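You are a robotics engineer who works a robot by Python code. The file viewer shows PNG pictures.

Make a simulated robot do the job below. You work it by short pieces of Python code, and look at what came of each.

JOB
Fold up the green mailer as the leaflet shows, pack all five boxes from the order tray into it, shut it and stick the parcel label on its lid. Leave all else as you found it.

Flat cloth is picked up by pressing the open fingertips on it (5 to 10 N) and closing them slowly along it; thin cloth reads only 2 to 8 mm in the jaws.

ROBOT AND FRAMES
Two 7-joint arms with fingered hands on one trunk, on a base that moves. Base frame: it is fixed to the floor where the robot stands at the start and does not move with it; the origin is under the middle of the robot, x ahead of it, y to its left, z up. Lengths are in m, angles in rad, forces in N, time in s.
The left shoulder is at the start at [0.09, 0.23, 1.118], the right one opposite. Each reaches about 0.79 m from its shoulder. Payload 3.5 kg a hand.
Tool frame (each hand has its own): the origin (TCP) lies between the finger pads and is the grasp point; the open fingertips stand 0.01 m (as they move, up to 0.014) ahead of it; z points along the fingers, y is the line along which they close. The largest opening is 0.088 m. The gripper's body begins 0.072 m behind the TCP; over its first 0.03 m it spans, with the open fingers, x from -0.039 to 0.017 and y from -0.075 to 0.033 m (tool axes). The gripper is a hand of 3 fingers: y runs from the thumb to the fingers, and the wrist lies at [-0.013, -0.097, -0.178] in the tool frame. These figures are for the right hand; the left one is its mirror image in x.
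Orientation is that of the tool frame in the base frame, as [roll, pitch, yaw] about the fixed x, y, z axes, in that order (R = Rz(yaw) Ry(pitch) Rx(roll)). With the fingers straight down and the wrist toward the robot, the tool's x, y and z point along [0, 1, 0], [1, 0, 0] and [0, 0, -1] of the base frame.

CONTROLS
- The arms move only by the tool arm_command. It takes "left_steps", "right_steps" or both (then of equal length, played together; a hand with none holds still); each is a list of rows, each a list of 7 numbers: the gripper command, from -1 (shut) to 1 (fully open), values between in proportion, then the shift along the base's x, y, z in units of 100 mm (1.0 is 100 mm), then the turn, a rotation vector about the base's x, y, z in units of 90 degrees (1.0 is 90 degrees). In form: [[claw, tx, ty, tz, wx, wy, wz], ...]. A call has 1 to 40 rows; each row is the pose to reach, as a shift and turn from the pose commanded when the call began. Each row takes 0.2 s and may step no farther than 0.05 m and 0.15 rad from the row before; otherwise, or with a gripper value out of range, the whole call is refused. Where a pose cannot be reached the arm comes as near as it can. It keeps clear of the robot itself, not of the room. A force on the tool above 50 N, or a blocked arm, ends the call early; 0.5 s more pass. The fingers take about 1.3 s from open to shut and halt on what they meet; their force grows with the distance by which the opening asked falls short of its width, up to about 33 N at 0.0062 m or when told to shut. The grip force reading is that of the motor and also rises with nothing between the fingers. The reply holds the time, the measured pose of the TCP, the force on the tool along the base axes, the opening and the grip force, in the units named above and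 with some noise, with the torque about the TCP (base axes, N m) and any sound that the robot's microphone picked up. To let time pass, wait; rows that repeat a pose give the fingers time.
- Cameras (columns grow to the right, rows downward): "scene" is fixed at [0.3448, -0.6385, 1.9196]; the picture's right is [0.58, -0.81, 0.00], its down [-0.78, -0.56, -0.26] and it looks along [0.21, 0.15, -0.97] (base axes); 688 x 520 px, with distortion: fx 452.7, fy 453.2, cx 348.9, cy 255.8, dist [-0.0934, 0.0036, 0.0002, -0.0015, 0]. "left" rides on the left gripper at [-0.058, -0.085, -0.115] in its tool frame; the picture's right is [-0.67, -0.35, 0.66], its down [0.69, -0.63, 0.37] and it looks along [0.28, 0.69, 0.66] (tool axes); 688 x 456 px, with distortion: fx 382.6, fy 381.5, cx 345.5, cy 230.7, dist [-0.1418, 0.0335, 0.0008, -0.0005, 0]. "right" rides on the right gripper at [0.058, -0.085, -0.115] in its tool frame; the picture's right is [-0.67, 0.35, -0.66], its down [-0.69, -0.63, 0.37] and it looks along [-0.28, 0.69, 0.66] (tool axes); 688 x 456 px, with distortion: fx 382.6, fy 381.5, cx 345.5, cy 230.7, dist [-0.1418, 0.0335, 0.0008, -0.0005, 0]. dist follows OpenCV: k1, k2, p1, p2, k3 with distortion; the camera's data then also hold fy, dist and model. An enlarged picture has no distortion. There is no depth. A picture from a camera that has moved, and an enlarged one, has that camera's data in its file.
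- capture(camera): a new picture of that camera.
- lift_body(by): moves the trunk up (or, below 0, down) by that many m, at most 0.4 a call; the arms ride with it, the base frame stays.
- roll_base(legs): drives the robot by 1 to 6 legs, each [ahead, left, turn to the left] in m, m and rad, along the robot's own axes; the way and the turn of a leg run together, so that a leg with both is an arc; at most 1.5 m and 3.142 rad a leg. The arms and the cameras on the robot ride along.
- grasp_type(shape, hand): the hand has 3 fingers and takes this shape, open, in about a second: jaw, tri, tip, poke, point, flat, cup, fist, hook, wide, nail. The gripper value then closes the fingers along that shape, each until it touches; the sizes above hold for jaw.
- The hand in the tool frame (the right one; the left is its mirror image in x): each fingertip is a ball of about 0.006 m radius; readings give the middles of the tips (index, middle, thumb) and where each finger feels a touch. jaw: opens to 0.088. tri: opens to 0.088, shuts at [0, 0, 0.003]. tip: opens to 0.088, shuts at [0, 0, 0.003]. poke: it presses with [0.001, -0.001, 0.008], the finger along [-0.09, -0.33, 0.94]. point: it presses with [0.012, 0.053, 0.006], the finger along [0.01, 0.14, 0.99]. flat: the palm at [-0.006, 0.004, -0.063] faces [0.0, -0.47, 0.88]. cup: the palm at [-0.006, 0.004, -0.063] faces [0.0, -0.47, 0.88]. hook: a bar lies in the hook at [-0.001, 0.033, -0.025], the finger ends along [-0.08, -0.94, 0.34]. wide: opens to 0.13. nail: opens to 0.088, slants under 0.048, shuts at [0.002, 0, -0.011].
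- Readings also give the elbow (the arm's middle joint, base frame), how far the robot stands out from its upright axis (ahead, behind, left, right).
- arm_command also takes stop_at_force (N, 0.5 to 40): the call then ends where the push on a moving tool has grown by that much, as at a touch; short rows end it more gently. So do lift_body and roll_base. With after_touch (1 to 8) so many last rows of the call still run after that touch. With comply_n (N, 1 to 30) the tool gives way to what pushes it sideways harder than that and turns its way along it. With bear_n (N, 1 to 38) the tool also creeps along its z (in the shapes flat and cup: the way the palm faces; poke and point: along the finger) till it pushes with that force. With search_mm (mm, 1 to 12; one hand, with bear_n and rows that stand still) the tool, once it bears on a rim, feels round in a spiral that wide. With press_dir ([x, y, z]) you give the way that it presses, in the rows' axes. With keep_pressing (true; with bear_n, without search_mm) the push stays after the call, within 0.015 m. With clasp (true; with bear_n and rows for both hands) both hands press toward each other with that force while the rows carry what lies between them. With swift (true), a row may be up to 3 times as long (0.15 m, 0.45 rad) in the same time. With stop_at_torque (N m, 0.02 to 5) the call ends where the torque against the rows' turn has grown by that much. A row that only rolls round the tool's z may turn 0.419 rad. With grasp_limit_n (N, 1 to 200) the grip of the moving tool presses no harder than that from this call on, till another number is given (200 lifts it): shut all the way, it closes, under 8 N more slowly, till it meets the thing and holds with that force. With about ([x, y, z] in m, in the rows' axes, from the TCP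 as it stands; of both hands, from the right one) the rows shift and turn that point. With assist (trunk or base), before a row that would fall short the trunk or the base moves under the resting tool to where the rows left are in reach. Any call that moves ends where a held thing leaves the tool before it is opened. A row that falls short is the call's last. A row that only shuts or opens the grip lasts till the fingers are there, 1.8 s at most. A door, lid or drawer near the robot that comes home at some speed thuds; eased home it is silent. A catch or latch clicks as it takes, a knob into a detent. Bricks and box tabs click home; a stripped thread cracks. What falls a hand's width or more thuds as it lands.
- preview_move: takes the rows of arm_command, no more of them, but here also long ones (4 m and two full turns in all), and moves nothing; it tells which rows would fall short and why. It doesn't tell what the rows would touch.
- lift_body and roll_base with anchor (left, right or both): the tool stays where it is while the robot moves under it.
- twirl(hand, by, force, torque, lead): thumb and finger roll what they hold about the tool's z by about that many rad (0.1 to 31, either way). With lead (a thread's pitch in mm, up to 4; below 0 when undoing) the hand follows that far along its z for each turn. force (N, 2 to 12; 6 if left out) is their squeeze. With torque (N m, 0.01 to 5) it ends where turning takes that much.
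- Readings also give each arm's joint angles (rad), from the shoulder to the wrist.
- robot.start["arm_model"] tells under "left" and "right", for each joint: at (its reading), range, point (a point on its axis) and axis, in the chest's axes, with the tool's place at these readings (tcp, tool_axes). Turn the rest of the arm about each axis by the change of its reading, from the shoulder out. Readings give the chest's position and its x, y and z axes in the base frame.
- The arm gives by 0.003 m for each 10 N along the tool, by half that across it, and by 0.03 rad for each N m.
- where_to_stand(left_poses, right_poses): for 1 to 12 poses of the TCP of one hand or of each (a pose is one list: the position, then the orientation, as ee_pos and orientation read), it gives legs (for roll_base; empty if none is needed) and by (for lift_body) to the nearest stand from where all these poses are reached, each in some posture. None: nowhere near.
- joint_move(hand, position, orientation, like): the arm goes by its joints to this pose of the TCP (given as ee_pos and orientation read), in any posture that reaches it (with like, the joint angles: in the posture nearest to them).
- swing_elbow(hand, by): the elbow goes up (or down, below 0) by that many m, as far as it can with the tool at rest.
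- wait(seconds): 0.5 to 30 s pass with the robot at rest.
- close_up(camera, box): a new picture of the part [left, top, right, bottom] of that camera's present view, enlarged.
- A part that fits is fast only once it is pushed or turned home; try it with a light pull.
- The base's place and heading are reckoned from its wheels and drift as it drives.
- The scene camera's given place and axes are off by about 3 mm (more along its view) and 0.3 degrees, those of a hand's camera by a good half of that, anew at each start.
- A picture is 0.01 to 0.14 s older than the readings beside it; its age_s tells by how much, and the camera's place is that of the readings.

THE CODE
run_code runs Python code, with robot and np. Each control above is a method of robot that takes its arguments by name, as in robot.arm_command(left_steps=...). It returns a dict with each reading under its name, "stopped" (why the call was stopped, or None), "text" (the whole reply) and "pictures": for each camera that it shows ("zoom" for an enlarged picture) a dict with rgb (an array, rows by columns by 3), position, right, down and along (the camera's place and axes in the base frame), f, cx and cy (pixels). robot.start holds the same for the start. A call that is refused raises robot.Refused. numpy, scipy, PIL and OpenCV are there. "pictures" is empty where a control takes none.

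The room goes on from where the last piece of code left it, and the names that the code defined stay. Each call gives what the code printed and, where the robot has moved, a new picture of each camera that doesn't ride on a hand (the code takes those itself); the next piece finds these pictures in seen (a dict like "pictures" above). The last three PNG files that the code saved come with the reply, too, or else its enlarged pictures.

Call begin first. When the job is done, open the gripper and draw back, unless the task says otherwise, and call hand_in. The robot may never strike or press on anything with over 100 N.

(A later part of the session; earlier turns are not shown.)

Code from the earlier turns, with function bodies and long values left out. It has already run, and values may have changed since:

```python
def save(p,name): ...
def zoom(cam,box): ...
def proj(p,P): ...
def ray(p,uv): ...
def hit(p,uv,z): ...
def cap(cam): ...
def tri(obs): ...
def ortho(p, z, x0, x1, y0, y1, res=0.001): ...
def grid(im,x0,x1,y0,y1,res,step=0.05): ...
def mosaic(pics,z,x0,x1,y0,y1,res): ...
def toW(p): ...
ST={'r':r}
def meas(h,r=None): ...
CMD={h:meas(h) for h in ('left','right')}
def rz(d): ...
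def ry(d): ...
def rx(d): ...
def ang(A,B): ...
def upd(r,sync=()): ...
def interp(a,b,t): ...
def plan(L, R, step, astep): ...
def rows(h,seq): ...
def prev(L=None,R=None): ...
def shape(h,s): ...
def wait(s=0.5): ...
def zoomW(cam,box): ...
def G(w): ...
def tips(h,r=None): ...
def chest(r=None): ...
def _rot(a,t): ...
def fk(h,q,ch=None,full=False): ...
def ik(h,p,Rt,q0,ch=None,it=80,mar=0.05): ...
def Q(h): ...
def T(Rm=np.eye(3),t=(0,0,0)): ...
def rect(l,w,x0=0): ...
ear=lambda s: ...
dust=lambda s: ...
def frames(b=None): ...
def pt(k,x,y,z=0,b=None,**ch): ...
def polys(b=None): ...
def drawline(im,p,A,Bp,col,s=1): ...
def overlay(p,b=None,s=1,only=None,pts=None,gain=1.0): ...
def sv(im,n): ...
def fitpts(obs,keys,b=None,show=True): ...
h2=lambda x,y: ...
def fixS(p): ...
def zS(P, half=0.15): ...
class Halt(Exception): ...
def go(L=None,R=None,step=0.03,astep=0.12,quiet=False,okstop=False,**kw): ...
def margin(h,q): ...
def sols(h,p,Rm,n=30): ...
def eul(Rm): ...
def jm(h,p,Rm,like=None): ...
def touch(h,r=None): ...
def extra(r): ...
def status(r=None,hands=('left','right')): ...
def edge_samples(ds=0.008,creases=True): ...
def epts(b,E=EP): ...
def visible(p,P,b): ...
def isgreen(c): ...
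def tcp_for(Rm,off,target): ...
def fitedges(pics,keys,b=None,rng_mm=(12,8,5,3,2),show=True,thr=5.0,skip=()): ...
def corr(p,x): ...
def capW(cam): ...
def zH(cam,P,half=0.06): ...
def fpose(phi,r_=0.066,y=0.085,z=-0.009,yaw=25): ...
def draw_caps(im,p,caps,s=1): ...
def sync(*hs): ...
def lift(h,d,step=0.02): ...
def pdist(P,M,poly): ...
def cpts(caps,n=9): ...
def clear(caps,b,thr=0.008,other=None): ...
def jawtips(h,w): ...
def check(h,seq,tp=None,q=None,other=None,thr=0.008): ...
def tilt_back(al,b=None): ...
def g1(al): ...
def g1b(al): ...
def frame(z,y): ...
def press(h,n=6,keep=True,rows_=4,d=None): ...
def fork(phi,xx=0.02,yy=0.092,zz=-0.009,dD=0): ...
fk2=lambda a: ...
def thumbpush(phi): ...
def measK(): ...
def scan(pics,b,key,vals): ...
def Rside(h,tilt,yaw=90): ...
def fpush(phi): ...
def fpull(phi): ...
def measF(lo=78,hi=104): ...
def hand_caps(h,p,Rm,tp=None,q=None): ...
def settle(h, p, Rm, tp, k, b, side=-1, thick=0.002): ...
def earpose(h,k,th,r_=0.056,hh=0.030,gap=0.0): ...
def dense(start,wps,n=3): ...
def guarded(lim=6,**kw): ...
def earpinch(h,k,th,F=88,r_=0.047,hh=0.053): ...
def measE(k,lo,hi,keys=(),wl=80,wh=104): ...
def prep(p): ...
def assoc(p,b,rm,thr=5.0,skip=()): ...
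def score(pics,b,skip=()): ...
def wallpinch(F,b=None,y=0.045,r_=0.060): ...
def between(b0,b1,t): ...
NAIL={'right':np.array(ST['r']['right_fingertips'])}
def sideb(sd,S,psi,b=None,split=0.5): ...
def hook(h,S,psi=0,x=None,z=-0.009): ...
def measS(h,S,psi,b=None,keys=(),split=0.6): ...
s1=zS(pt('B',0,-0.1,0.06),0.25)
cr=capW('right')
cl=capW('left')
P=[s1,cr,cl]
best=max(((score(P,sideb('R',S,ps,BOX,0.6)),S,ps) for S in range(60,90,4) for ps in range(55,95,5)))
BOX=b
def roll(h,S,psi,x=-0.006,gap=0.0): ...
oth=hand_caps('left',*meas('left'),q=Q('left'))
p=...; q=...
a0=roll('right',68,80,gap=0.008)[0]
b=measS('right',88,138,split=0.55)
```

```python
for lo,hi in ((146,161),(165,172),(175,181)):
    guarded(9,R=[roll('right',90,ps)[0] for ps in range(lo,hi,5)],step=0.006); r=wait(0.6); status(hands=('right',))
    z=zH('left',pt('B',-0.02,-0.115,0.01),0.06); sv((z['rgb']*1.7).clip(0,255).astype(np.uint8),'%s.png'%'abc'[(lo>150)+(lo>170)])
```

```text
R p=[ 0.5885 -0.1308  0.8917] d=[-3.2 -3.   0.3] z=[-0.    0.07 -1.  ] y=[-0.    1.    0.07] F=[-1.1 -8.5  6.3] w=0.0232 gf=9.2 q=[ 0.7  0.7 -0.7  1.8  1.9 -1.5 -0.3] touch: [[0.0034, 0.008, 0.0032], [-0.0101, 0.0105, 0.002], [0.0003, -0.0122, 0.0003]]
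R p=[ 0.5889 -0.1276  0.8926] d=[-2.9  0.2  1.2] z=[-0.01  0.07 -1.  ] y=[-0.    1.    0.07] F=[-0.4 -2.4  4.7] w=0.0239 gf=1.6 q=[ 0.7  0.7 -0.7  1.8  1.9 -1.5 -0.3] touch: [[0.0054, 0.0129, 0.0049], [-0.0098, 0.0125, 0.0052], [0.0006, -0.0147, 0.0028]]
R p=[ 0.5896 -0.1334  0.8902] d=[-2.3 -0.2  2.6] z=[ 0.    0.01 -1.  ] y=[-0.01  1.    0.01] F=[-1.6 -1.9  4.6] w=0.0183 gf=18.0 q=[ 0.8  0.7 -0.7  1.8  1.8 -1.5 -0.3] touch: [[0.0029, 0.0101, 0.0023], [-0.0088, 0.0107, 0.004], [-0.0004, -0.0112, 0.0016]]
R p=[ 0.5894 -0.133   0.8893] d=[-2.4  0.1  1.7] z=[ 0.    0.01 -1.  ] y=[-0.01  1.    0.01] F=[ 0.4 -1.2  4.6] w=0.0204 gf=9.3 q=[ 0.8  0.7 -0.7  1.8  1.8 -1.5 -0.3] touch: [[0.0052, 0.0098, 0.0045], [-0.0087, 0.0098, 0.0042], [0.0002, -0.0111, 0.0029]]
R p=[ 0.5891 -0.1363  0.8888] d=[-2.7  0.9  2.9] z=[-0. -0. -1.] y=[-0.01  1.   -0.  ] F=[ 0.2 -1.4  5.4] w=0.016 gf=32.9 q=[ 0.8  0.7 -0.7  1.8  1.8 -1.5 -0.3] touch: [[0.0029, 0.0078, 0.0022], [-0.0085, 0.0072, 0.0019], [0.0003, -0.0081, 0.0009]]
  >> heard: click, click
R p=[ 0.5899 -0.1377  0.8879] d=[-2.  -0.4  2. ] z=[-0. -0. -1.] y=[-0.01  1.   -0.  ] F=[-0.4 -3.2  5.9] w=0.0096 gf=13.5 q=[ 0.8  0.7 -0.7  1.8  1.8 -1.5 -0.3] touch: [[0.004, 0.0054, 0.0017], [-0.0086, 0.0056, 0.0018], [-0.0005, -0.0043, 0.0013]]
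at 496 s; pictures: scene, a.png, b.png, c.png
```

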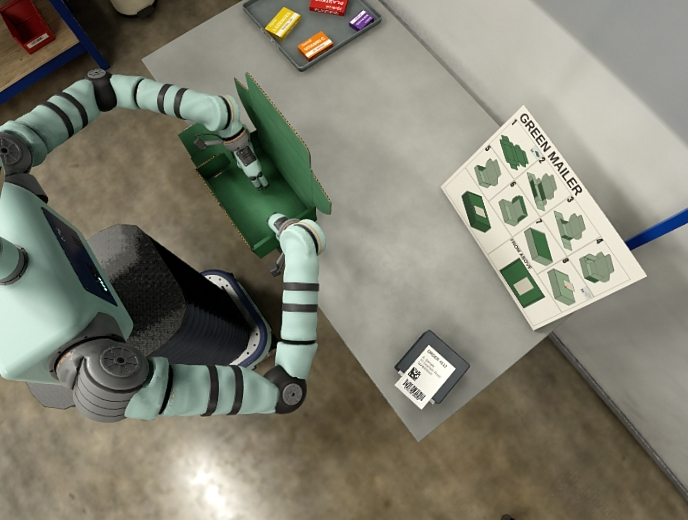

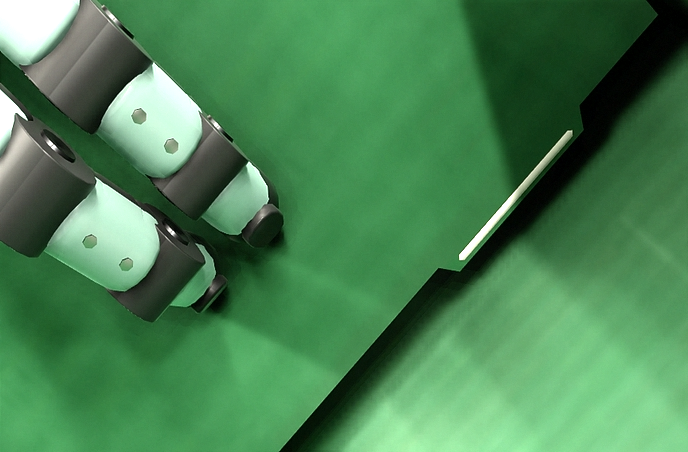

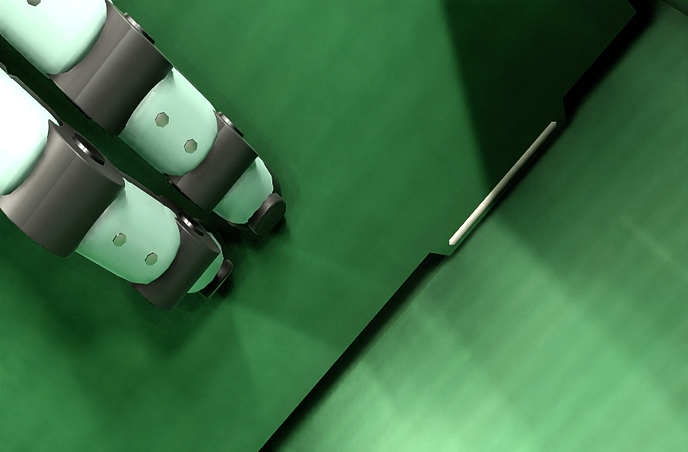

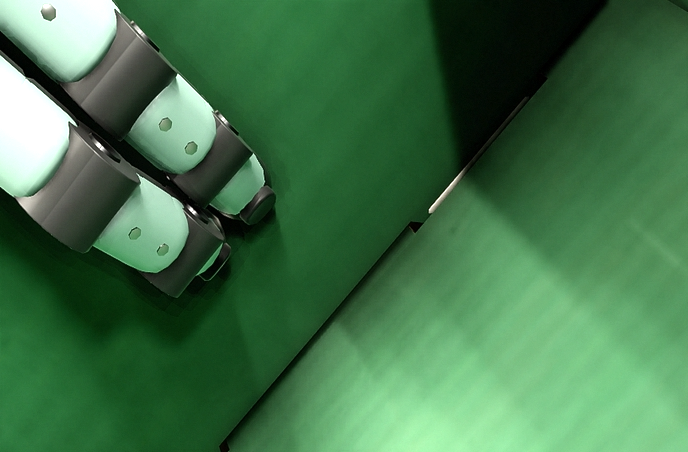

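```python
go(R=(None,None,G(0.003))); wait(0.6); status(hands=('right',))
go(R=(None,None,G(0.04))); wait(0.5)
lift('right',0.075)
go(R=([0.56,-0.22,1.02],Rside('right',15,80))); wait(0.5)
b=measS('right',90,180,split=0.5,keys=('TR','FL','KL'))
z=zH('left',pt('B',-0.02,-0.115,0.01),0.09); sv((z['rgb']*1.7).clip(0,255).astype(np.uint8),'c.png')
```

```text
R p=[ 0.5897 -0.1373  0.8878] d=[-2.2 -0.1  1.9] z=[-0. -0. -1.] y=[-0.01  1.   -0.  ] F=[ 0.4 -2.4  5.3] w=0.0082 gf=32.8 q=[ 0.8  0.7 -0.7  1.8  1.8 -1.5 -0.3] touch: [[0.0036, 0.0053, 0.0017], [-0.0088, 0.005, 0.002], [0.0002, -0.0047, 0.0009]]
R p=[ 0.5896 -0.1372  0.8878] d=[-2.2  0.   1.9] z=[-0. -0. -1.] y=[-0.01  1.   -0.  ] F=[-0.7 -1.8  5.5] w=0.0083 gf=28.9 q=[ 0.8  0.7 -0.7  1.8  1.8 -1.5 -0.3] touch: [[0.0032, 0.0039, 0.0021], [-0.0091, 0.0045, 0.0017], [0.0, -0.0052, 0.0006]]
  >> heard: click, click, click, click
R p=[ 0.5895 -0.1373  0.888 ] d=[-2.3 -0.   2.1] z=[-0. -0. -1.] y=[-0.01  1.   -0.  ] F=[-0.6  0.4  0.2] w=0.0395 gf=0.1 q=[ 0.8  0.7 -0.7  1.8  1.8 -1.5 -0.3] 
R p=[ 0.5579 -0.2205  1.0223] d=[-2.1 -0.5  2.3] z=[ 0.04  0.26 -0.97] y=[0.16 0.95 0.26] F=[ 0.4  0.8 -0.6] w=0.0395 gf=0.1 q=[ 0.6  1.1 -0.3  2.1  2.2 -1.4 -0.2] 
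{'u': 0.5956, 'v': -0.0101, 'yaw': 0.6, 'SR': 90.6, 'IR': 93.5, 'F': 86.3, 'K': 87.0, 'TR': 91.9, 'FL': 88.7, 'KL': 86.1} n 585 med mm 0.88
psi 185.4
at 503 s; pictures: scene, a.png, b.png, c.png
```

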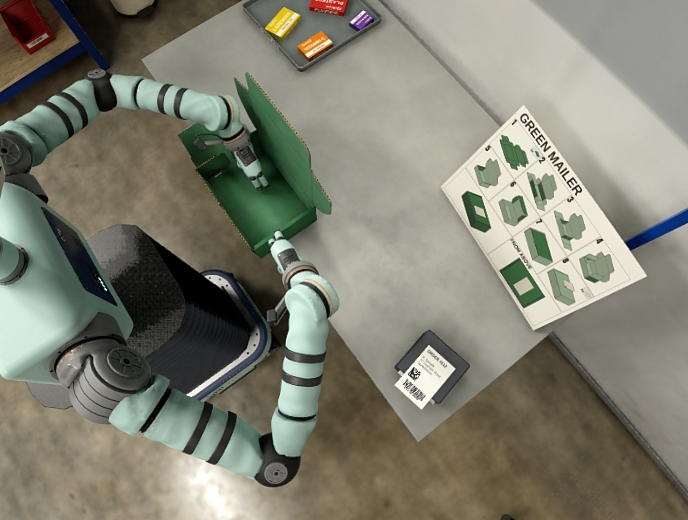

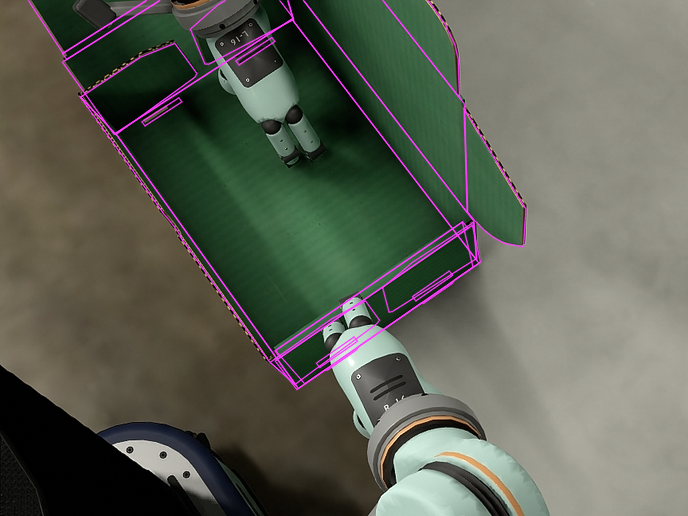

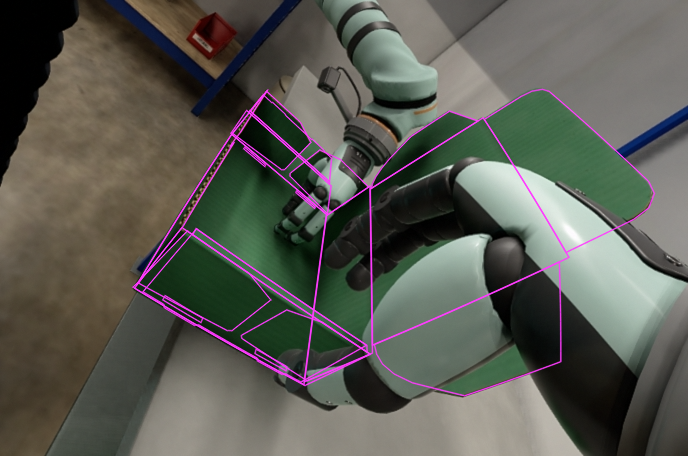

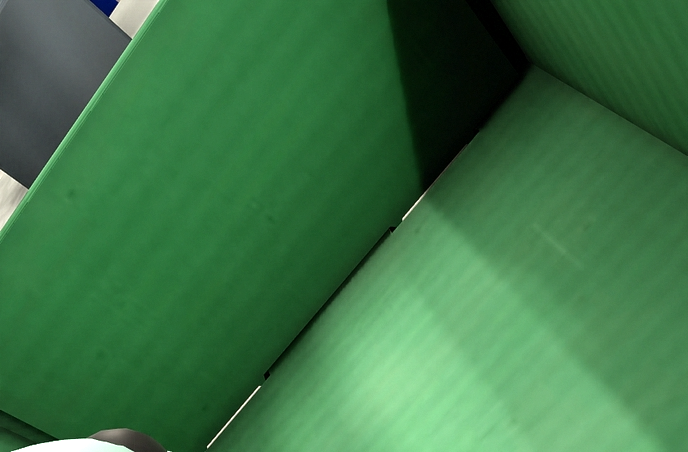

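```python
BOX=dict(b,SR=90,TR=90,IR=90,FR=90,KR=90)
lift('left',0.10)
go(L=([0.56,0.22,1.0],Rside('left',15,75)))
HR=(pt('B',0.014,-0.038,0.012),Rside('right',0,88))
check('right',[('hold',HR,BOX)],jawtips('right',0.025),thr=0.015)
go(R=[(HR[0]+[0,0,0.11],HR[1],G(0.025)),(HR[0]+[0,0,0.003],None)],step=0.022); press('right',20,rows_=5)
shape('left','nail'); go(L=(None,None,G(0.046))); sync('left'); NAIL['left']=np.array(ST['r']['left_fingertips']); print(NAIL['left'])
s1=zS([0.63,0.05,0.9],0.33); b=fitedges([s1,capW('left'),capW('right')],['u','v','yaw','F','K','D','SL'],rng_mm=(4,3,2)); BOX=dict(b,SL=0)
oth=hand_caps('right',*meas('right'),q=Q('right'))
seq=[('a',hook('left',0,0,0.099,0.04),BOX),('b',hook('left',0,0,0.099,-0.012),BOX),('c',hook('left',0,0,None,-0.012),BOX)]+[((S,p_),hook('left',S,p_),sideb('L',S,p_)) for S,p_ in ((20,8),(45,20),(70,20),(90,20),(90,45),(90,80),(90,100),(90,126))]
check('left',seq,other=oth,thr=0.010)
r=prev(L=[s[1] for s in seq])
```

```text
L p=[0.5596 0.221  0.9998] d=[-0.4  1.  -0.2] z=[ 0.07 -0.26 -0.96] y=[ 0.26 -0.93  0.27] F=[0.1 0.8 0.1] w=0.0252 gf=0.0 q=[ 0.4  1.4 -0.4  2.   2.5 -1.1 -0.7] 
hold [ 0.61  -0.048  0.865] q [ 0.9  0.5 -0.8  1.6  1.7 -1.4 -0.2]  {'f0d-B': 2, 'f1d-B': 2, 'td-B': 3, 'f0d-table': 4, 'f1d-table': 4, 'td-table': 5}
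R p=[ 0.6106 -0.0478  0.8683] d=[0.6 0.1 0.3] z=[ 0.  0. -1.] y=[0.02 1.   0.  ] F=[0.4 0.5 0.4] w=0.0272 gf=0.1 q=[ 0.9  0.5 -0.8  1.6  1.7 -1.4 -0.2] 
R p=[ 0.6123 -0.048   0.8617] d=[0. 0. 0.] z=[ 0.01  0.01 -1.  ] y=[0.03 1.   0.01] F=[ 0.2 -2.2 19.5] w=0.0217 gf=0.1 q=[ 0.9  0.5 -0.8  1.6  1.7 -1.4 -0.2] touch: [[0.0081, 0.0129, 0.0089], [-0.0074, 0.0146, 0.0092], [0.0042, -0.0141, 0.0085]]
left nail [[0.0003, 0.0482, 0.0025], [0.0077, -0.0026, -0.0375], [0.0005, -0.0496, 0.0033]] 0.0832
L p=[0.5599 0.22   0.9994] d=[-0.1  0.  -0.6] z=[ 0.07 -0.26 -0.96] y=[ 0.26 -0.93  0.27] F=[0.7 0.1 0. ] w=0.0457 gf=0.0 q=[ 0.4  1.4 -0.4  2.   2.5 -1.1 -0.7] 
[[ 0.      0.0294 -0.0106]
 [ 0.0085 -0.0027 -0.0389]
 [ 0.0002 -0.0301 -0.011 ]]
{'u': 0.5935, 'v': -0.0122, 'yaw': 0.2, 'F': 88.8, 'K': 85.3, 'D': 0.1, 'SL': 0.7} n 683 med mm 0.92
a [0.528 0.27  0.901] q [ 0.2  1.  -0.2  1.5  2.8 -1.7 -1.1]  {}
b [0.528 0.27  0.849] q [ 0.2  0.9 -0.2  1.4  2.8 -1.8 -1.2]  {}
c [0.528 0.237 0.849] q [ 0.2  0.9 -0.2  1.5  2.7 -1.7 -1.2]  {'tp-IL': 2, 'td-IL': 3}
(20, 8) [0.528 0.226 0.908] q [ 0.2  1.  -0.2  1.7  2.6 -1.5 -1. ]  {'tp-IL': 4, 'td-IL': 0}
(45, 20) [0.533 0.178 0.96 ] q [ 0.4  1.2 -0.4  2.   2.3 -1.4 -0.6]  {'tp-IL': 5, 'td-IL': 0}
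(70, 20) [0.538 0.123 0.984] q [ 0.7  1.1 -0.6  2.1  2.1 -1.4 -0.3]  {'tp-IL': 10, 'td-IL': 0}
(90, 20) [0.542 0.074 0.985] q [ 0.9  1.  -0.7  2.1  2.  -1.4 -0. ]  {'td-IL': 0}
(90, 45) [0.546 0.051 0.97 ] q [ 1.1  0.9 -0.9  2.   1.9 -1.5  0.1]  {'td-IL': 0}
(90, 80) [0.546 0.029 0.937] q [ 1.1  0.8 -1.   2.   1.8 -1.6  0.2]  {'td-IL': 0}
(90, 100) [0.546 0.026 0.915] q [ 1.1  0.8 -1.   1.9  1.8 -1.6  0.2]  {'tp-IL': 9, 'td-IL': 0}
(90, 126) [0.546 0.033 0.886] q [ 1.   0.7 -1.1  1.9  1.7 -1.6  0.2]  {'tp-IL': 1, 'td-IL': 0}
every row is in reach
left fingertips at the last pose, as now bent (base frame): [[0.523, -0.165, 0.889], [0.537, -0.146, 0.925], [0.538, -0.111, 0.907]]
at 517 s; pictures: scene, 669_zoom.png
```

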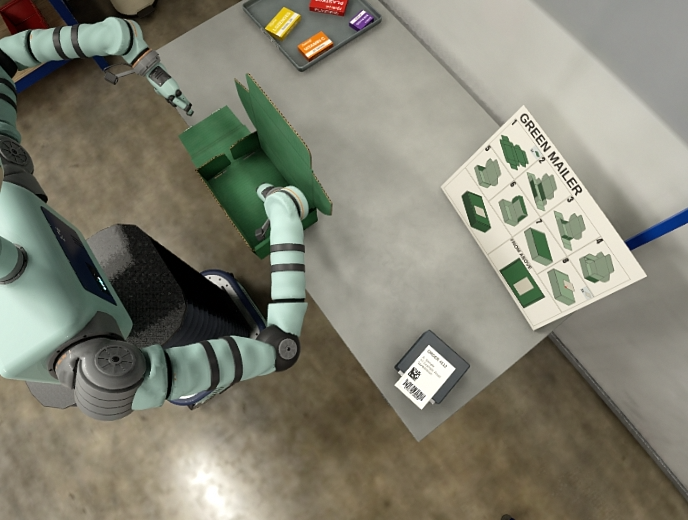

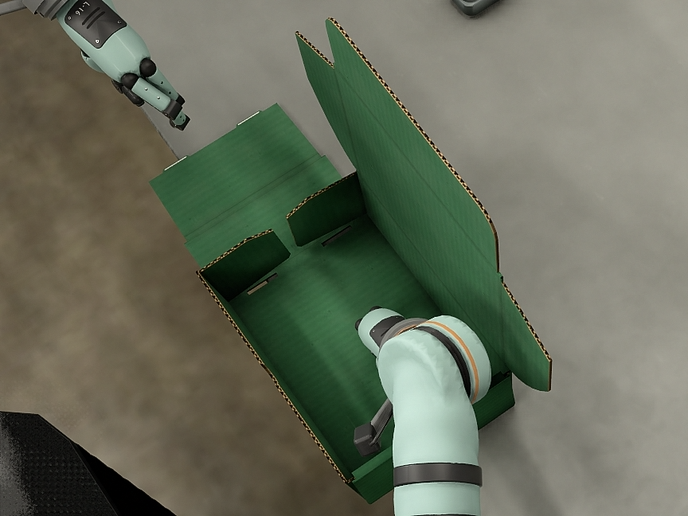

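```python
go(L=hook('left',0,0,0.099,0.04),step=0.025); sync('left')
go(L=hook('left',0,0,0.099,-0.012),step=0.012)
guarded(4,L=hook('left',0,0,0.067,-0.012),step=0.008)
guarded(6,L=[hook('left',S,min(S*0.5,20)) for S in range(2,46,4)],step=0.011); wait(0.5)
b=measS('left',40,19)
guarded(6,L=[hook('left',S,20) for S in range(46,87,4)],step=0.011)
guarded(7,L=[hook('left',88,p_) for p_ in range(24,61,6)],step=0.011); wait(0.5)
b=measS('left',88,58,keys=('FL','KL'))
```

```text
L p=[0.5277 0.2696 0.9025] d=[-0.5  0.   1.2] z=[ 0.03 -0.57 -0.82] y=[ 0.02 -0.82  0.57] F=[-0.5 -0.7 -0.3] w=0.0457 gf=0.1 q=[ 0.2  1.1 -0.2  1.5  2.8 -1.7 -1.1] 
L p=[0.5294 0.2696 0.8498] d=[1.2 0.  0.5] z=[ 0.02 -0.57 -0.82] y=[ 0.04 -0.82  0.57] F=[ 0.  -0.1 -0.8] w=0.0457 gf=0.0 q=[ 0.2  0.9 -0.2  1.4  2.8 -1.8 -1.2] 
L p=[0.5299 0.2377 0.8517] d=[1.6 0.1 2.4] z=[ 0.02 -0.57 -0.82] y=[ 0.04 -0.82  0.57] F=[-0.1  0.4  0.7] w=0.0457 gf=0.2 q=[ 0.2  0.9 -0.2  1.5  2.7 -1.7 -1.1] 
L p=[0.5341 0.1836 0.9552] d=[ 1.3  0.2 -0.5] z=[ 0.01 -0.25 -0.97] y=[ 0.05 -0.97  0.25] F=[-0.   1.1 -0.4] w=0.0452 gf=0.0 q=[ 0.4  1.1 -0.3  2.   2.3 -1.4 -0.6] touch: [-, -, [0.0003, -0.0243, -0.0125]]
{'u': 0.5942, 'v': -0.0125, 'yaw': 0.4, 'SL': 42.6, 'IL': 5.5, 'F': 87.0, 'K': 85.4} n 529 med mm 0.74
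psi 16.9
L p=[0.544  0.0849 0.986 ] d=[ 2.6  0.9 -0.3] z=[ 0. -0. -1.] y=[ 0.04 -1.    0.  ] F=[-1.3  0.3  0. ] w=0.0454 gf=0.0 q=[ 0.9  1.  -0.6  2.1  2.  -1.5 -0. ] touch: [-, -, [-0.0001, -0.0236, -0.0104]]
L p=[0.5477 0.0428 0.9611] d=[ 1.7 -0.6  1.7] z=[-0.01  0.19 -0.98] y=[ 0.05 -0.98 -0.19] F=[-0.8  2.2  1.7] w=0.0468 gf=0.0 q=[ 1.   0.8 -0.9  2.   1.9 -1.6  0.2] touch: [-, -, [0.0025, -0.0265, -0.0045]]
{'u': 0.5966, 'v': -0.0121, 'yaw': 0.5, 'SL': 89.0, 'IL': 22.1, 'F': 85.6, 'K': 85.9, 'FL': 79.8, 'KL': 82.5} n 300 med mm 0.45
psi 56.9
at 537 s; pictures: scene, a.png, b.png, c.png
```

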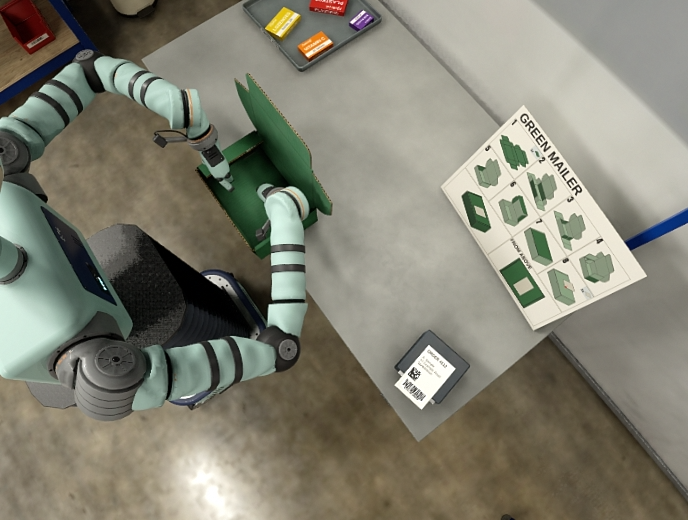

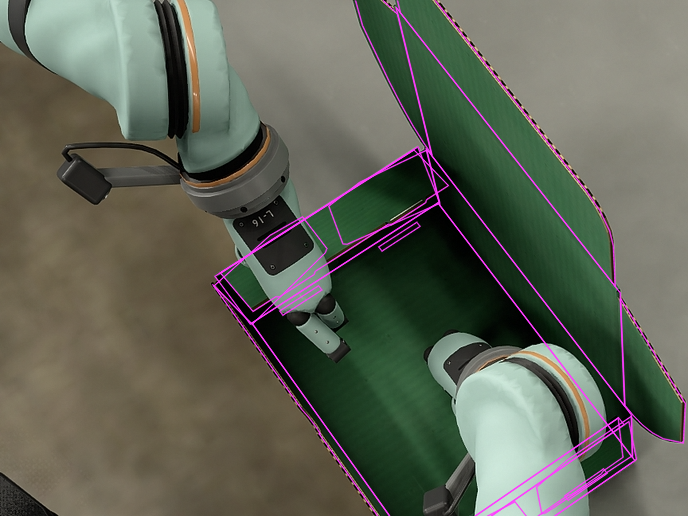

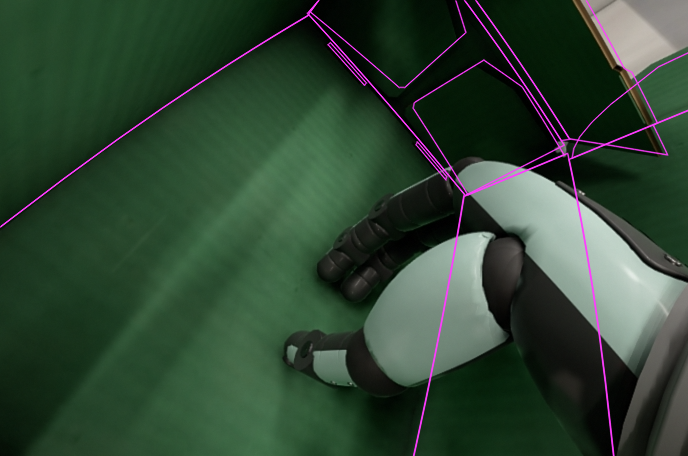

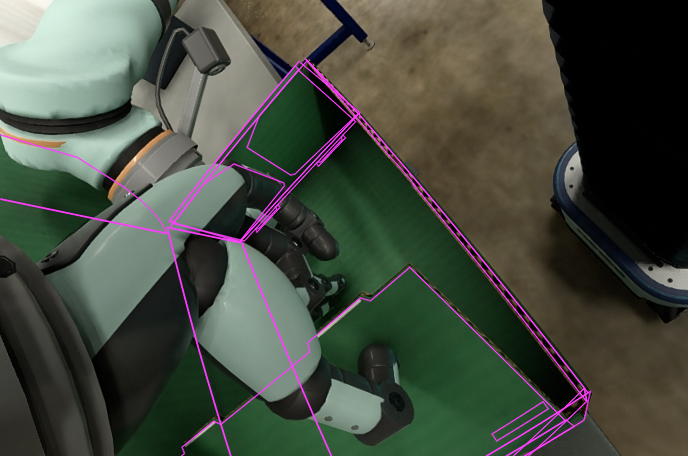

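```python
BOX=dict(BOX,u=0.5958,v=-0.012,yaw=0.5,F=86,K=86,FL=90,KL=90)
guarded(7,L=[hook('left',89,p_) for p_ in range(64,95,6)],step=0.011)
guarded(7,L=[hook('left',89,p_) for p_ in (100,106,112,118,122,126)],step=0.011); wait(1.5); status(hands=('left',))
go(L=[hook('left',89,p_) for p_ in range(120,69,-10)],step=0.015,quiet=True)
go(L=[hook('left',S,p_) for S,p_ in ((84,64),(78,58),(72,52),(66,46),(60,40))],step=0.015)
p=CMD['left'][0]
go(L=[(p+[0,0.02,0.03],None),([0.56,0.25,1.02],Rside('left',30,85))],step=0.025)
shape('left','jaw'); sync('left')
s1=zS(pt('B',0,0.1,0.06),0.25); cr=capW('right'); cl=capW('left'); P=[s1,cr,cl]
best=max(((score(P,sideb('L',S,ps,BOX,0.6)),S,ps) for S in range(60,80,4) for ps in range(65,95,5)))
print(best); b=measS('left',best[1],best[2],keys=('FL','KL'))
```

```text
L p=[0.5506 0.0267 0.9232] d=[ 2.4 -0.8  0.4] z=[-0.01  0.25 -0.97] y=[ 0.05 -0.97 -0.25] F=[0.7 0.2 1.5] w=0.0457 gf=0.1 q=[ 1.   0.8 -1.   2.   1.8 -1.6  0.2] touch: [-, -, [0.0024, -0.0264, -0.0029]]
L p=[0.5484 0.0335 0.8879] d=[0.3 0.  0.8] z=[-0.01  0.31 -0.95] y=[ 0.04 -0.95 -0.31] F=[ 0.9 -0.6  2.2] w=0.0454 gf=0.0 q=[ 1.   0.7 -1.   1.9  1.7 -1.6  0.2] touch: [-, -, [0.0024, -0.0321, -0.0048]]
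L p=[0.5487 0.0331 0.8874] d=[ 0.6 -0.4  0.3] z=[-0.01  0.31 -0.95] y=[ 0.04 -0.95 -0.31] F=[ 0.3 -1.   1.4] w=0.046 gf=0.1 q=[ 1.   0.7 -1.   1.9  1.7 -1.6  0.2] touch: [-, -, [0.0027, -0.0308, -0.0055]]
L p=[0.5443 0.1256 0.979 ] d=[2.5 0.3 1.5] z=[ 0.   -0.03 -1.  ] y=[ 0.05 -1.    0.03] F=[ 0.3 -0.2  0.4] w=0.0447 gf=0.1 q=[ 0.7  1.1 -0.6  2.1  2.1 -1.5 -0.2] 
L p=[0.563  0.2495 1.0188] d=[ 3.  -0.5 -1.2] z=[ 0.05 -0.5  -0.87] y=[ 0.09 -0.86  0.5 ] F=[ 0.3 -0.6  0.1] w=0.0447 gf=0.0 q=[ 0.3  1.2 -0.1  1.7  2.8 -1.6 -0.8] 
left jaw [[-0.0041, 0.049, 0.002], [0.0091, 0.0453, 0.0041], [-0.0003, -0.0498, 0.001]] 0.0801
(np.float64(391.66075417478635), 60, 85)
{'u': 0.596, 'v': -0.0127, 'yaw': 0.5, 'SL': 58.4, 'IL': 29.6, 'F': 87.1, 'K': 85.7, 'FL': 86.8, 'KL': 85.6} n 494 med mm 0.7
psi 80.6
at 549 s; pictures: scene, a.png, b.png, c.png
```

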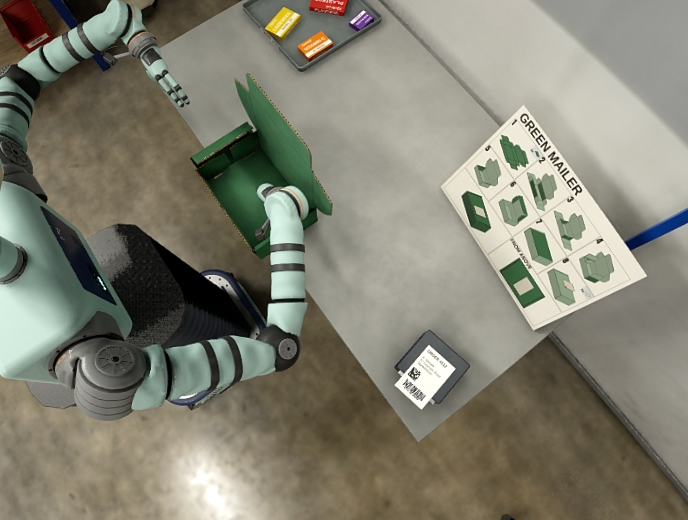

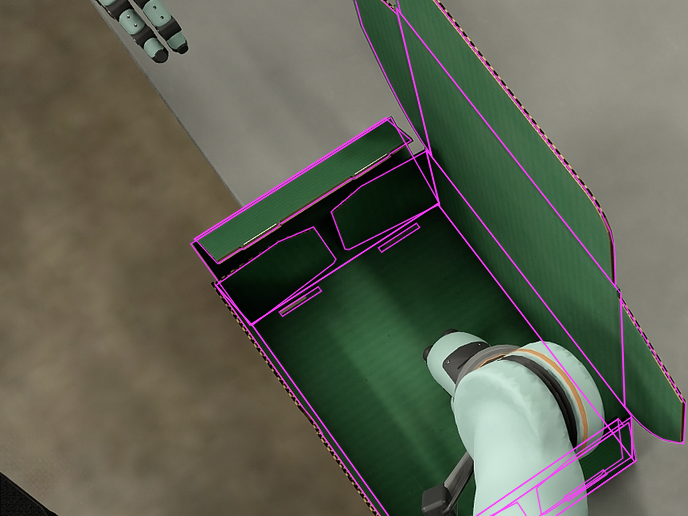

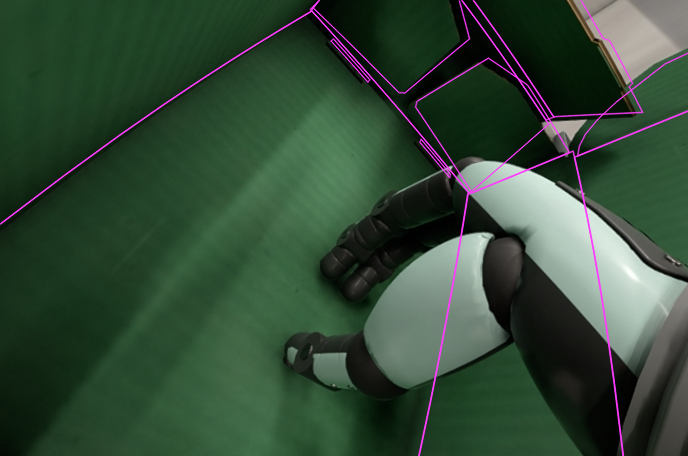

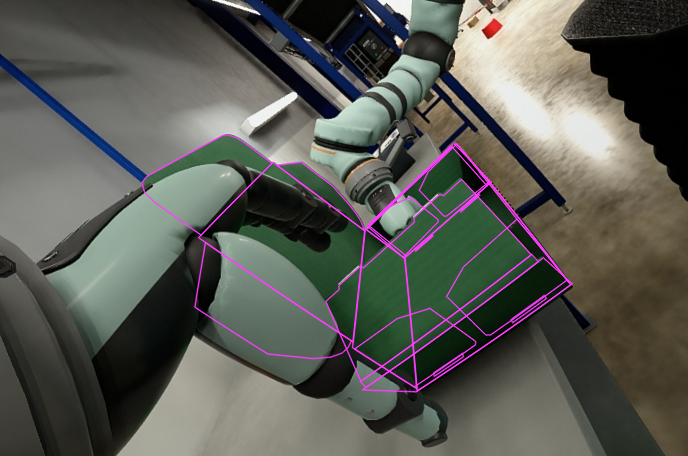

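```python
BOX=b
oth=hand_caps('right',*meas('right'),q=Q('right')); q=Q('left')
for S,ps,gp in [(58,80,0.008),(58,80,0),(75,80,0),(90,80,0),(90,110,0),(90,140,0),(90,180,0)]:
    (p,Rm,g),bb=roll('left',S,ps,gap=gp); w=(g+1)/2*0.088; print(round(w,4),np.round(Rm[:,2],2),end=' '); q=check('left',[((S,ps),(p,Rm),bb)],jawtips('left',w),q=q,other=oth,thr=0.012)
a0=roll('left',58,80,gap=0.008)[0]
pre=(a0[0]-a0[1][:,2]*0.035,a0[1],a0[2]); check('left',[('pre',pre,BOX)],jawtips('left',0.072),thr=0.02)
r=prev(L=[pre,a0]+[roll('left',90,ps)[0] for ps in (80,130,180)])
```

```text
0.0722 [ 0.01 -0.92 -0.39] (58, 80) [0.589 0.147 0.934] q [ 0.4  0.3  0.2  1.2  2.8 -2.2 -0.7]  {'td-SL': 7, 'f0d-IL': 7, 'f1d-IL': 7}
0.0623 [ 0.01 -0.91 -0.42] (58, 80) [0.589 0.141 0.933] q [ 0.4  0.3  0.2  1.3  2.8 -2.2 -0.7]  {'td-SL': -1, 'f0d-IL': -1, 'f1d-IL': -1}
0.0623 [ 0.01 -0.75 -0.67] (75, 80) [0.589 0.117 0.937] q [ 0.4  0.3  0.2  1.5  2.5 -2.  -0.6]  {'td-SL': -1, 'f0d-IL': -1, 'f1d-IL': -1}
0.0623 [ 0.   -0.55 -0.84] (90, 80) [0.589 0.095 0.934] q [ 0.5  0.3  0.1  1.7  2.2 -2.  -0.5]  {'td-FL': -2, 'td-KL': 7, 'td-SL': -1, 'f0d-IL': -1, 'f1d-IL': -1}
0.0553 [ 0.   -0.32 -0.95] (90, 110) [0.589 0.094 0.915] q [ 0.5  0.4 -0.   1.7  2.  -2.  -0.3]  {'tp-FL': 9, 'td-FL': -2, 'td-KL': 7, 'tp-SL': 11, 'td-SL': -1, 'tp-TL': 12, 'f0d-IL': -1, 'f1d-IL': -1}
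0.0402 [ 0.   -0.15 -0.99] (90, 140) [0.589 0.099 0.898] q [ 0.5  0.4 -0.1  1.7  1.9 -2.1 -0.3]  {'tp-FL': 8, 'td-FL': -2, 'td-KL': 6, 'tbase-SL': 12, 'tp-SL': 9, 'td-SL': -1, 'tbase-TL': 12, 'tp-TL': 10, 'f0d-IL': -2, 'f1d-IL': -1}
0.0094 [-0.  0. -1.] (90, 180) [0.589 0.114 0.886] q [ 0.5  0.4 -0.2  1.7  1.9 -2.1 -0.2]  {'f0d-FL': 8, 'f1d-FL': 11, 'tp-FL': 2, 'td-FL': -3, 'f1d-KL': 10, 'tp-KL': 8, 'td-KL': 5, 'palm-SL': 9, 'tbase-SL': 11, 'f0d-SL': 6, 'f1d-SL': 7, 'tp-SL': 3, 'td-SL': -1, 'palm-TL': 7, 'tbase-TL': 11, 'palm-IL': 7, 'f0d-IL': -2, 'f1d-IL': -1, 'tp-IL': 11, 'td-IL': 7}
pre [0.588 0.18  0.947] q [ 0.5  0.2  0.5  1.2  2.8 -2.5 -0.4] ERR 0.017 {}
left hand would fall short: row 2 (row 2: joint 5 at its end (1 is at the shoulder); short by 0.007 m and 0.052 rad; another posture of the arm reaches the last pose; with assist the robot looks for a place from which the rows are in reach)
left fingertips at the last pose, as now bent (base frame): [[0.575, -0.116, 0.885], [0.589, -0.12, 0.884], [0.61, -0.022, 0.886]]
at 549 s; pictures: scene
```

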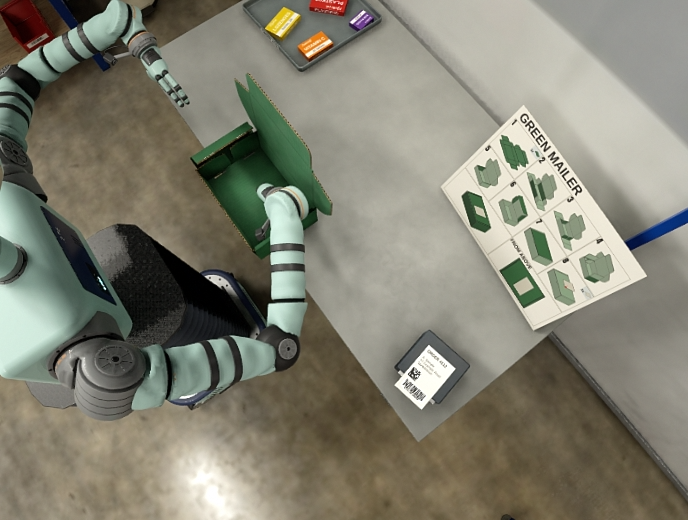

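```python
def thumbwall(h,S,tilt,w,gap=0.0,x=-0.006):
    sd=h[0].upper(); s=1 if h=='right' else -1; b=sideb(sd,S,80,None,0.6); Rm=Rside(h,tilt,90)
    return (tcp_for(Rm,jawtips(h,w)[2],pt('S'+sd,0.0779-0.015,s*x,-0.0075-gap,b=b)),Rm,G(w)),b
steps=[thumbwall('left',58,50,0.086,0.03),thumbwall('left',58,50,0.086,0.008),thumbwall('left',58,50,0.086),thumbwall('left',64,49,0.083),thumbwall('left',70,47,0.078),thumbwall('left',76,45,0.070),roll('left',82,80,gap=0.001),roll('left',86,80),roll('left',90,80)]
q=Q('left')
for (p,Rm,g),bb in steps:
    w=(g+1)/2*0.088; q=check('left',[(bb['SL'],(p,Rm),bb)],jawtips('left',w),q=q,other=oth,thr=0.008)
pre=(steps[0][0][0]+[0,0,0.04],steps[0][0][1],steps[0][0][2])
r=prev(L=[pre]+[s[0] for s in steps]+[roll('left',90,ps)[0] for ps in (130,180)])
if 'every row' in r['text']:
    go(L=[pre,steps[0][0]],step=0.02); sync('left')
    guarded(7,L=[s[0] for s in steps[1:]],step=0.008); wait(0.5)
    b=measS('left',88,82)
```

```text
58 [0.589 0.152 0.925] q [ 0.4  0.7 -0.3  1.4  2.8 -1.6 -1.1]  {'f0d-IL': -8, 'f1d-IL': -8}
58 [0.589 0.134 0.937] q [ 0.4  0.7 -0.3  1.5  2.7 -1.6 -1. ]  {'td-SL': 7, 'f0d-IL': -7, 'f1d-IL': -7}
58 [0.589 0.127 0.941] q [ 0.4  0.7 -0.3  1.5  2.7 -1.6 -1. ]  {'tp-SL': 4, 'td-SL': -1, 'tp-TL': 4, 'td-TL': 4, 'f0d-IL': -3, 'f1d-IL': -3}
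64 [0.589 0.122 0.943] q [ 0.4  0.7 -0.3  1.5  2.7 -1.5 -1. ]  {'tp-SL': 6, 'td-SL': -1, 'tp-TL': 6, 'td-TL': 6, 'f0d-IL': -5, 'f1d-IL': -4}
70 [0.589 0.116 0.944] q [ 0.4  0.7 -0.3  1.5  2.7 -1.5 -1. ]  {'td-SL': -1, 'td-TL': 7, 'f0d-IL': 0, 'f1d-IL': 0}
76 [0.589 0.112 0.943] q [ 0.5  0.7 -0.3  1.6  2.6 -1.5 -1. ]  {'td-SL': -1, 'f0d-IL': 3, 'f1d-IL': 3}
82 [0.589 0.107 0.936] q [ 0.5  0.8 -0.3  1.6  2.6 -1.4 -0.9]  {'td-FL': 7, 'td-SL': 0, 'f0d-IL': 0, 'f1d-IL': 0}
86 [0.589 0.101 0.935] q [ 0.5  0.8 -0.4  1.6  2.5 -1.4 -0.9]  {'td-FL': 2, 'td-SL': -1, 'f0d-IL': -1, 'f1d-IL': -1}
90 [0.589 0.095 0.934] q [ 0.5  0.8 -0.4  1.7  2.4 -1.4 -0.8]  {'td-FL': -2, 'td-KL': 7, 'td-SL': -1, 'f0d-IL': -1, 'f1d-IL': -1}
every row is in reach
left fingertips at the last pose, as now bent (base frame): [[0.575, -0.116, 0.885], [0.589, -0.12, 0.884], [0.61, -0.022, 0.886]]
L p=[0.5865 0.1552 0.9262] d=[-2.1  3.   0.9] z=[ 0.   -0.77 -0.64] y=[ 0.01 -0.64  0.77] F=[ 0.3 -0.   0.3] w=0.0847 gf=0.1 q=[ 0.4  0.7 -0.1  1.4  2.7 -1.7 -1. ] 
L p=[0.5909 0.0952 0.9321] d=[ 1.9  0.1 -1.7] z=[ 0.01 -0.55 -0.84] y=[ 0.   -0.84  0.55] F=[-0.   2.1 -0.9] w=0.0698 gf=4.7 q=[ 0.5  0.7 -0.3  1.7  2.3 -1.5 -0.8] touch: [[-0.0045, 0.0332, 0.0092], -, [0.0004, -0.0343, 0.0059]]
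{'u': 0.5965, 'v': -0.012, 'yaw': 0.5, 'SL': 87.9, 'IL': 37.0, 'F': 87.1, 'K': 85.8} n 383 med mm 0.49
psi 86.2
at 556 s; pictures: scene, a.png, b.png, c.png
```

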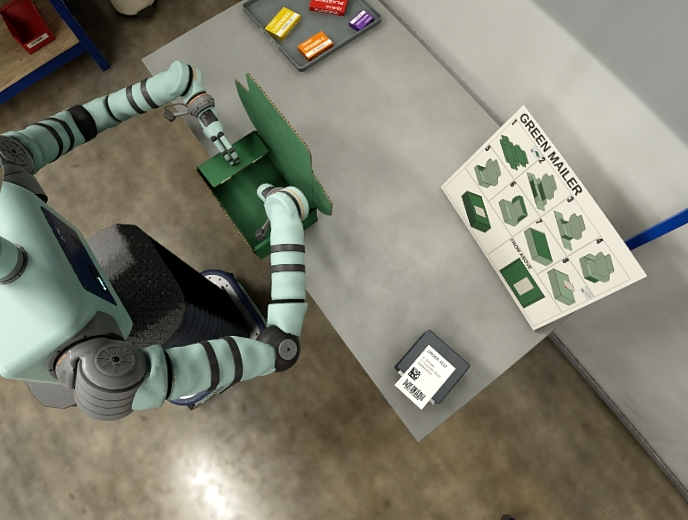

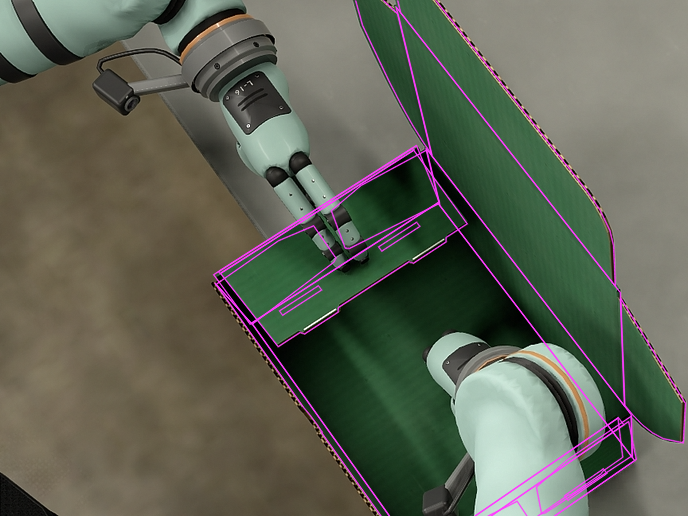

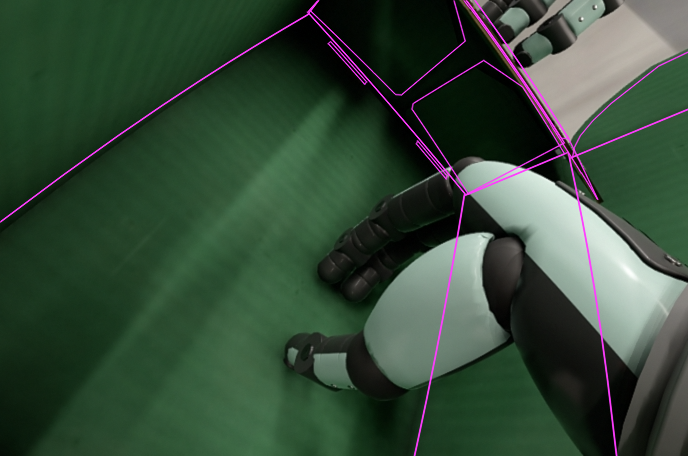

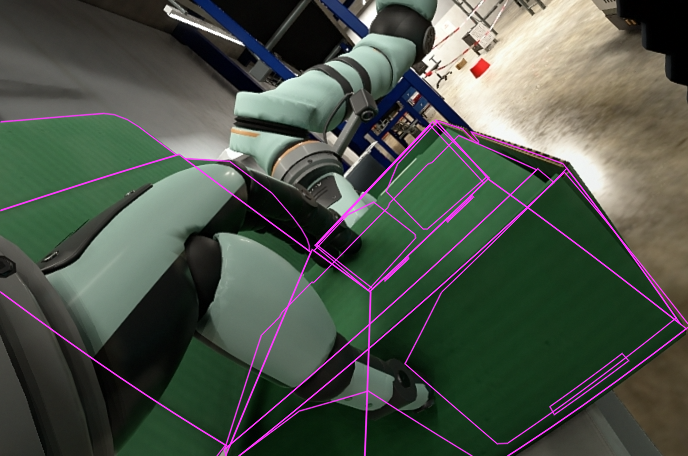

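```python
BOX=dict(BOX,u=b['u'],v=b['v'],yaw=b['yaw'])
guarded(8,L=[roll('left',90,ps)[0] for ps in range(86,141,6)],step=0.008); wait(0.5); status(hands=('left',))
for lo,hi in ((146,161),(165,172),(175,181)):
    guarded(10,L=[roll('left',90,ps)[0] for ps in range(lo,hi,5)],step=0.006); r=wait(0.6); status(hands=('left',))
    z=zH('right',pt('B',-0.02,0.115,0.01),0.07); sv((z['rgb']*1.9).clip(0,255).astype(np.uint8),'%s.png'%'abc'[(lo>150)+(lo>170)])
```

```text
L p=[0.5917 0.098  0.8995] d=[ 2.1 -1.7  1.7] z=[ 0.01 -0.16 -0.99] y=[ 0.01 -0.99  0.16] F=[-0.5  2.3  2.7] w=0.0406 gf=6.6 q=[ 0.6  0.8 -0.5  1.7  2.  -1.5 -0.5] touch: [[-0.0049, 0.0208, 0.0063], -, [0.0, -0.0231, 0.0028]]
L p=[0.5907 0.0986 0.8984] d=[ 1.1 -1.2  0.6] z=[ 0.01 -0.16 -0.99] y=[ 0.01 -0.99  0.16] F=[-0.2  1.9  3.9] w=0.0376 gf=2.2 q=[ 0.6  0.8 -0.5  1.7  2.  -1.5 -0.5] touch: [[-0.005, 0.0191, 0.0061], -, [-0.0004, -0.0218, 0.0029]]
L p=[0.592  0.1052 0.8939] d=[2.4 0.2 2.5] z=[ 0.   -0.07 -1.  ] y=[ 0.01 -1.    0.07] F=[0.8 9.4 5.4] w=0.0228 gf=6.7 q=[ 0.7  0.8 -0.5  1.8  2.  -1.6 -0.4] touch: [[-0.0038, 0.0074, 0.0031], [0.0097, 0.0077, 0.003], [0.0002, -0.0137, 0.0023]]
L p=[0.5914 0.1014 0.8939] d=[ 1.8 -3.6  2.5] z=[ 0.   -0.07 -1.  ] y=[ 0.01 -1.    0.07] F=[-0.2  3.3  2.8] w=0.0272 gf=2.0 q=[ 0.7  0.8 -0.5  1.8  2.  -1.6 -0.4] touch: [[-0.0047, 0.0129, 0.0056], -, [0.0001, -0.0179, 0.0035]]
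L p=[0.5911 0.1069 0.8894] d=[ 1.6 -3.4  1.8] z=[ 0.   -0.02 -1.  ] y=[ 0.01 -1.    0.02] F=[3.  1.7 5.4] w=0.0184 gf=20.4 q=[ 0.7  0.8 -0.6  1.8  1.9 -1.6 -0.4] touch: [[-0.0059, 0.0098, 0.0027], [0.0105, 0.0098, 0.0048], [0.0004, -0.0134, 0.0014]]
L p=[0.5906 0.1068 0.889 ] d=[ 1.1 -3.5  1.4] z=[ 0.   -0.02 -1.  ] y=[ 0.01 -1.    0.02] F=[1.6 2.3 6. ] w=0.021 gf=14.0 q=[ 0.7  0.8 -0.6  1.8  1.9 -1.6 -0.4] touch: [[-0.005, 0.0103, 0.0037], [0.0083, 0.0099, 0.0041], [-0.0004, -0.0134, 0.0023]]
L p=[0.5916 0.109  0.8894] d=[ 2.1 -5.4  3.5] z=[ 0.   -0.01 -1.  ] y=[ 0.   -1.    0.01] F=[-0.6 -4.7  9.3] w=0.0174 gf=33.3 q=[ 0.7  0.8 -0.6  1.8  1.9 -1.6 -0.4] touch: [[-0.0042, 0.0113, 0.0021], [0.0117, 0.0122, 0.006], [-0.0003, -0.0114, 0.0023]]
L p=[0.5917 0.1092 0.8895] d=[ 2.3 -5.3  3.6] z=[ 0.   -0.01 -1.  ] y=[ 0.   -1.    0.01] F=[-1.2 -3.7  9.2] w=0.017 gf=32.7 q=[ 0.7  0.8 -0.6  1.8  2.  -1.6 -0.4] touch: [[-0.0036, 0.0106, 0.0026], [0.012, 0.0117, 0.0062], [-0.0002, -0.011, 0.0018]]
at 564 s; pictures: scene, a.png, b.png, c.png
```

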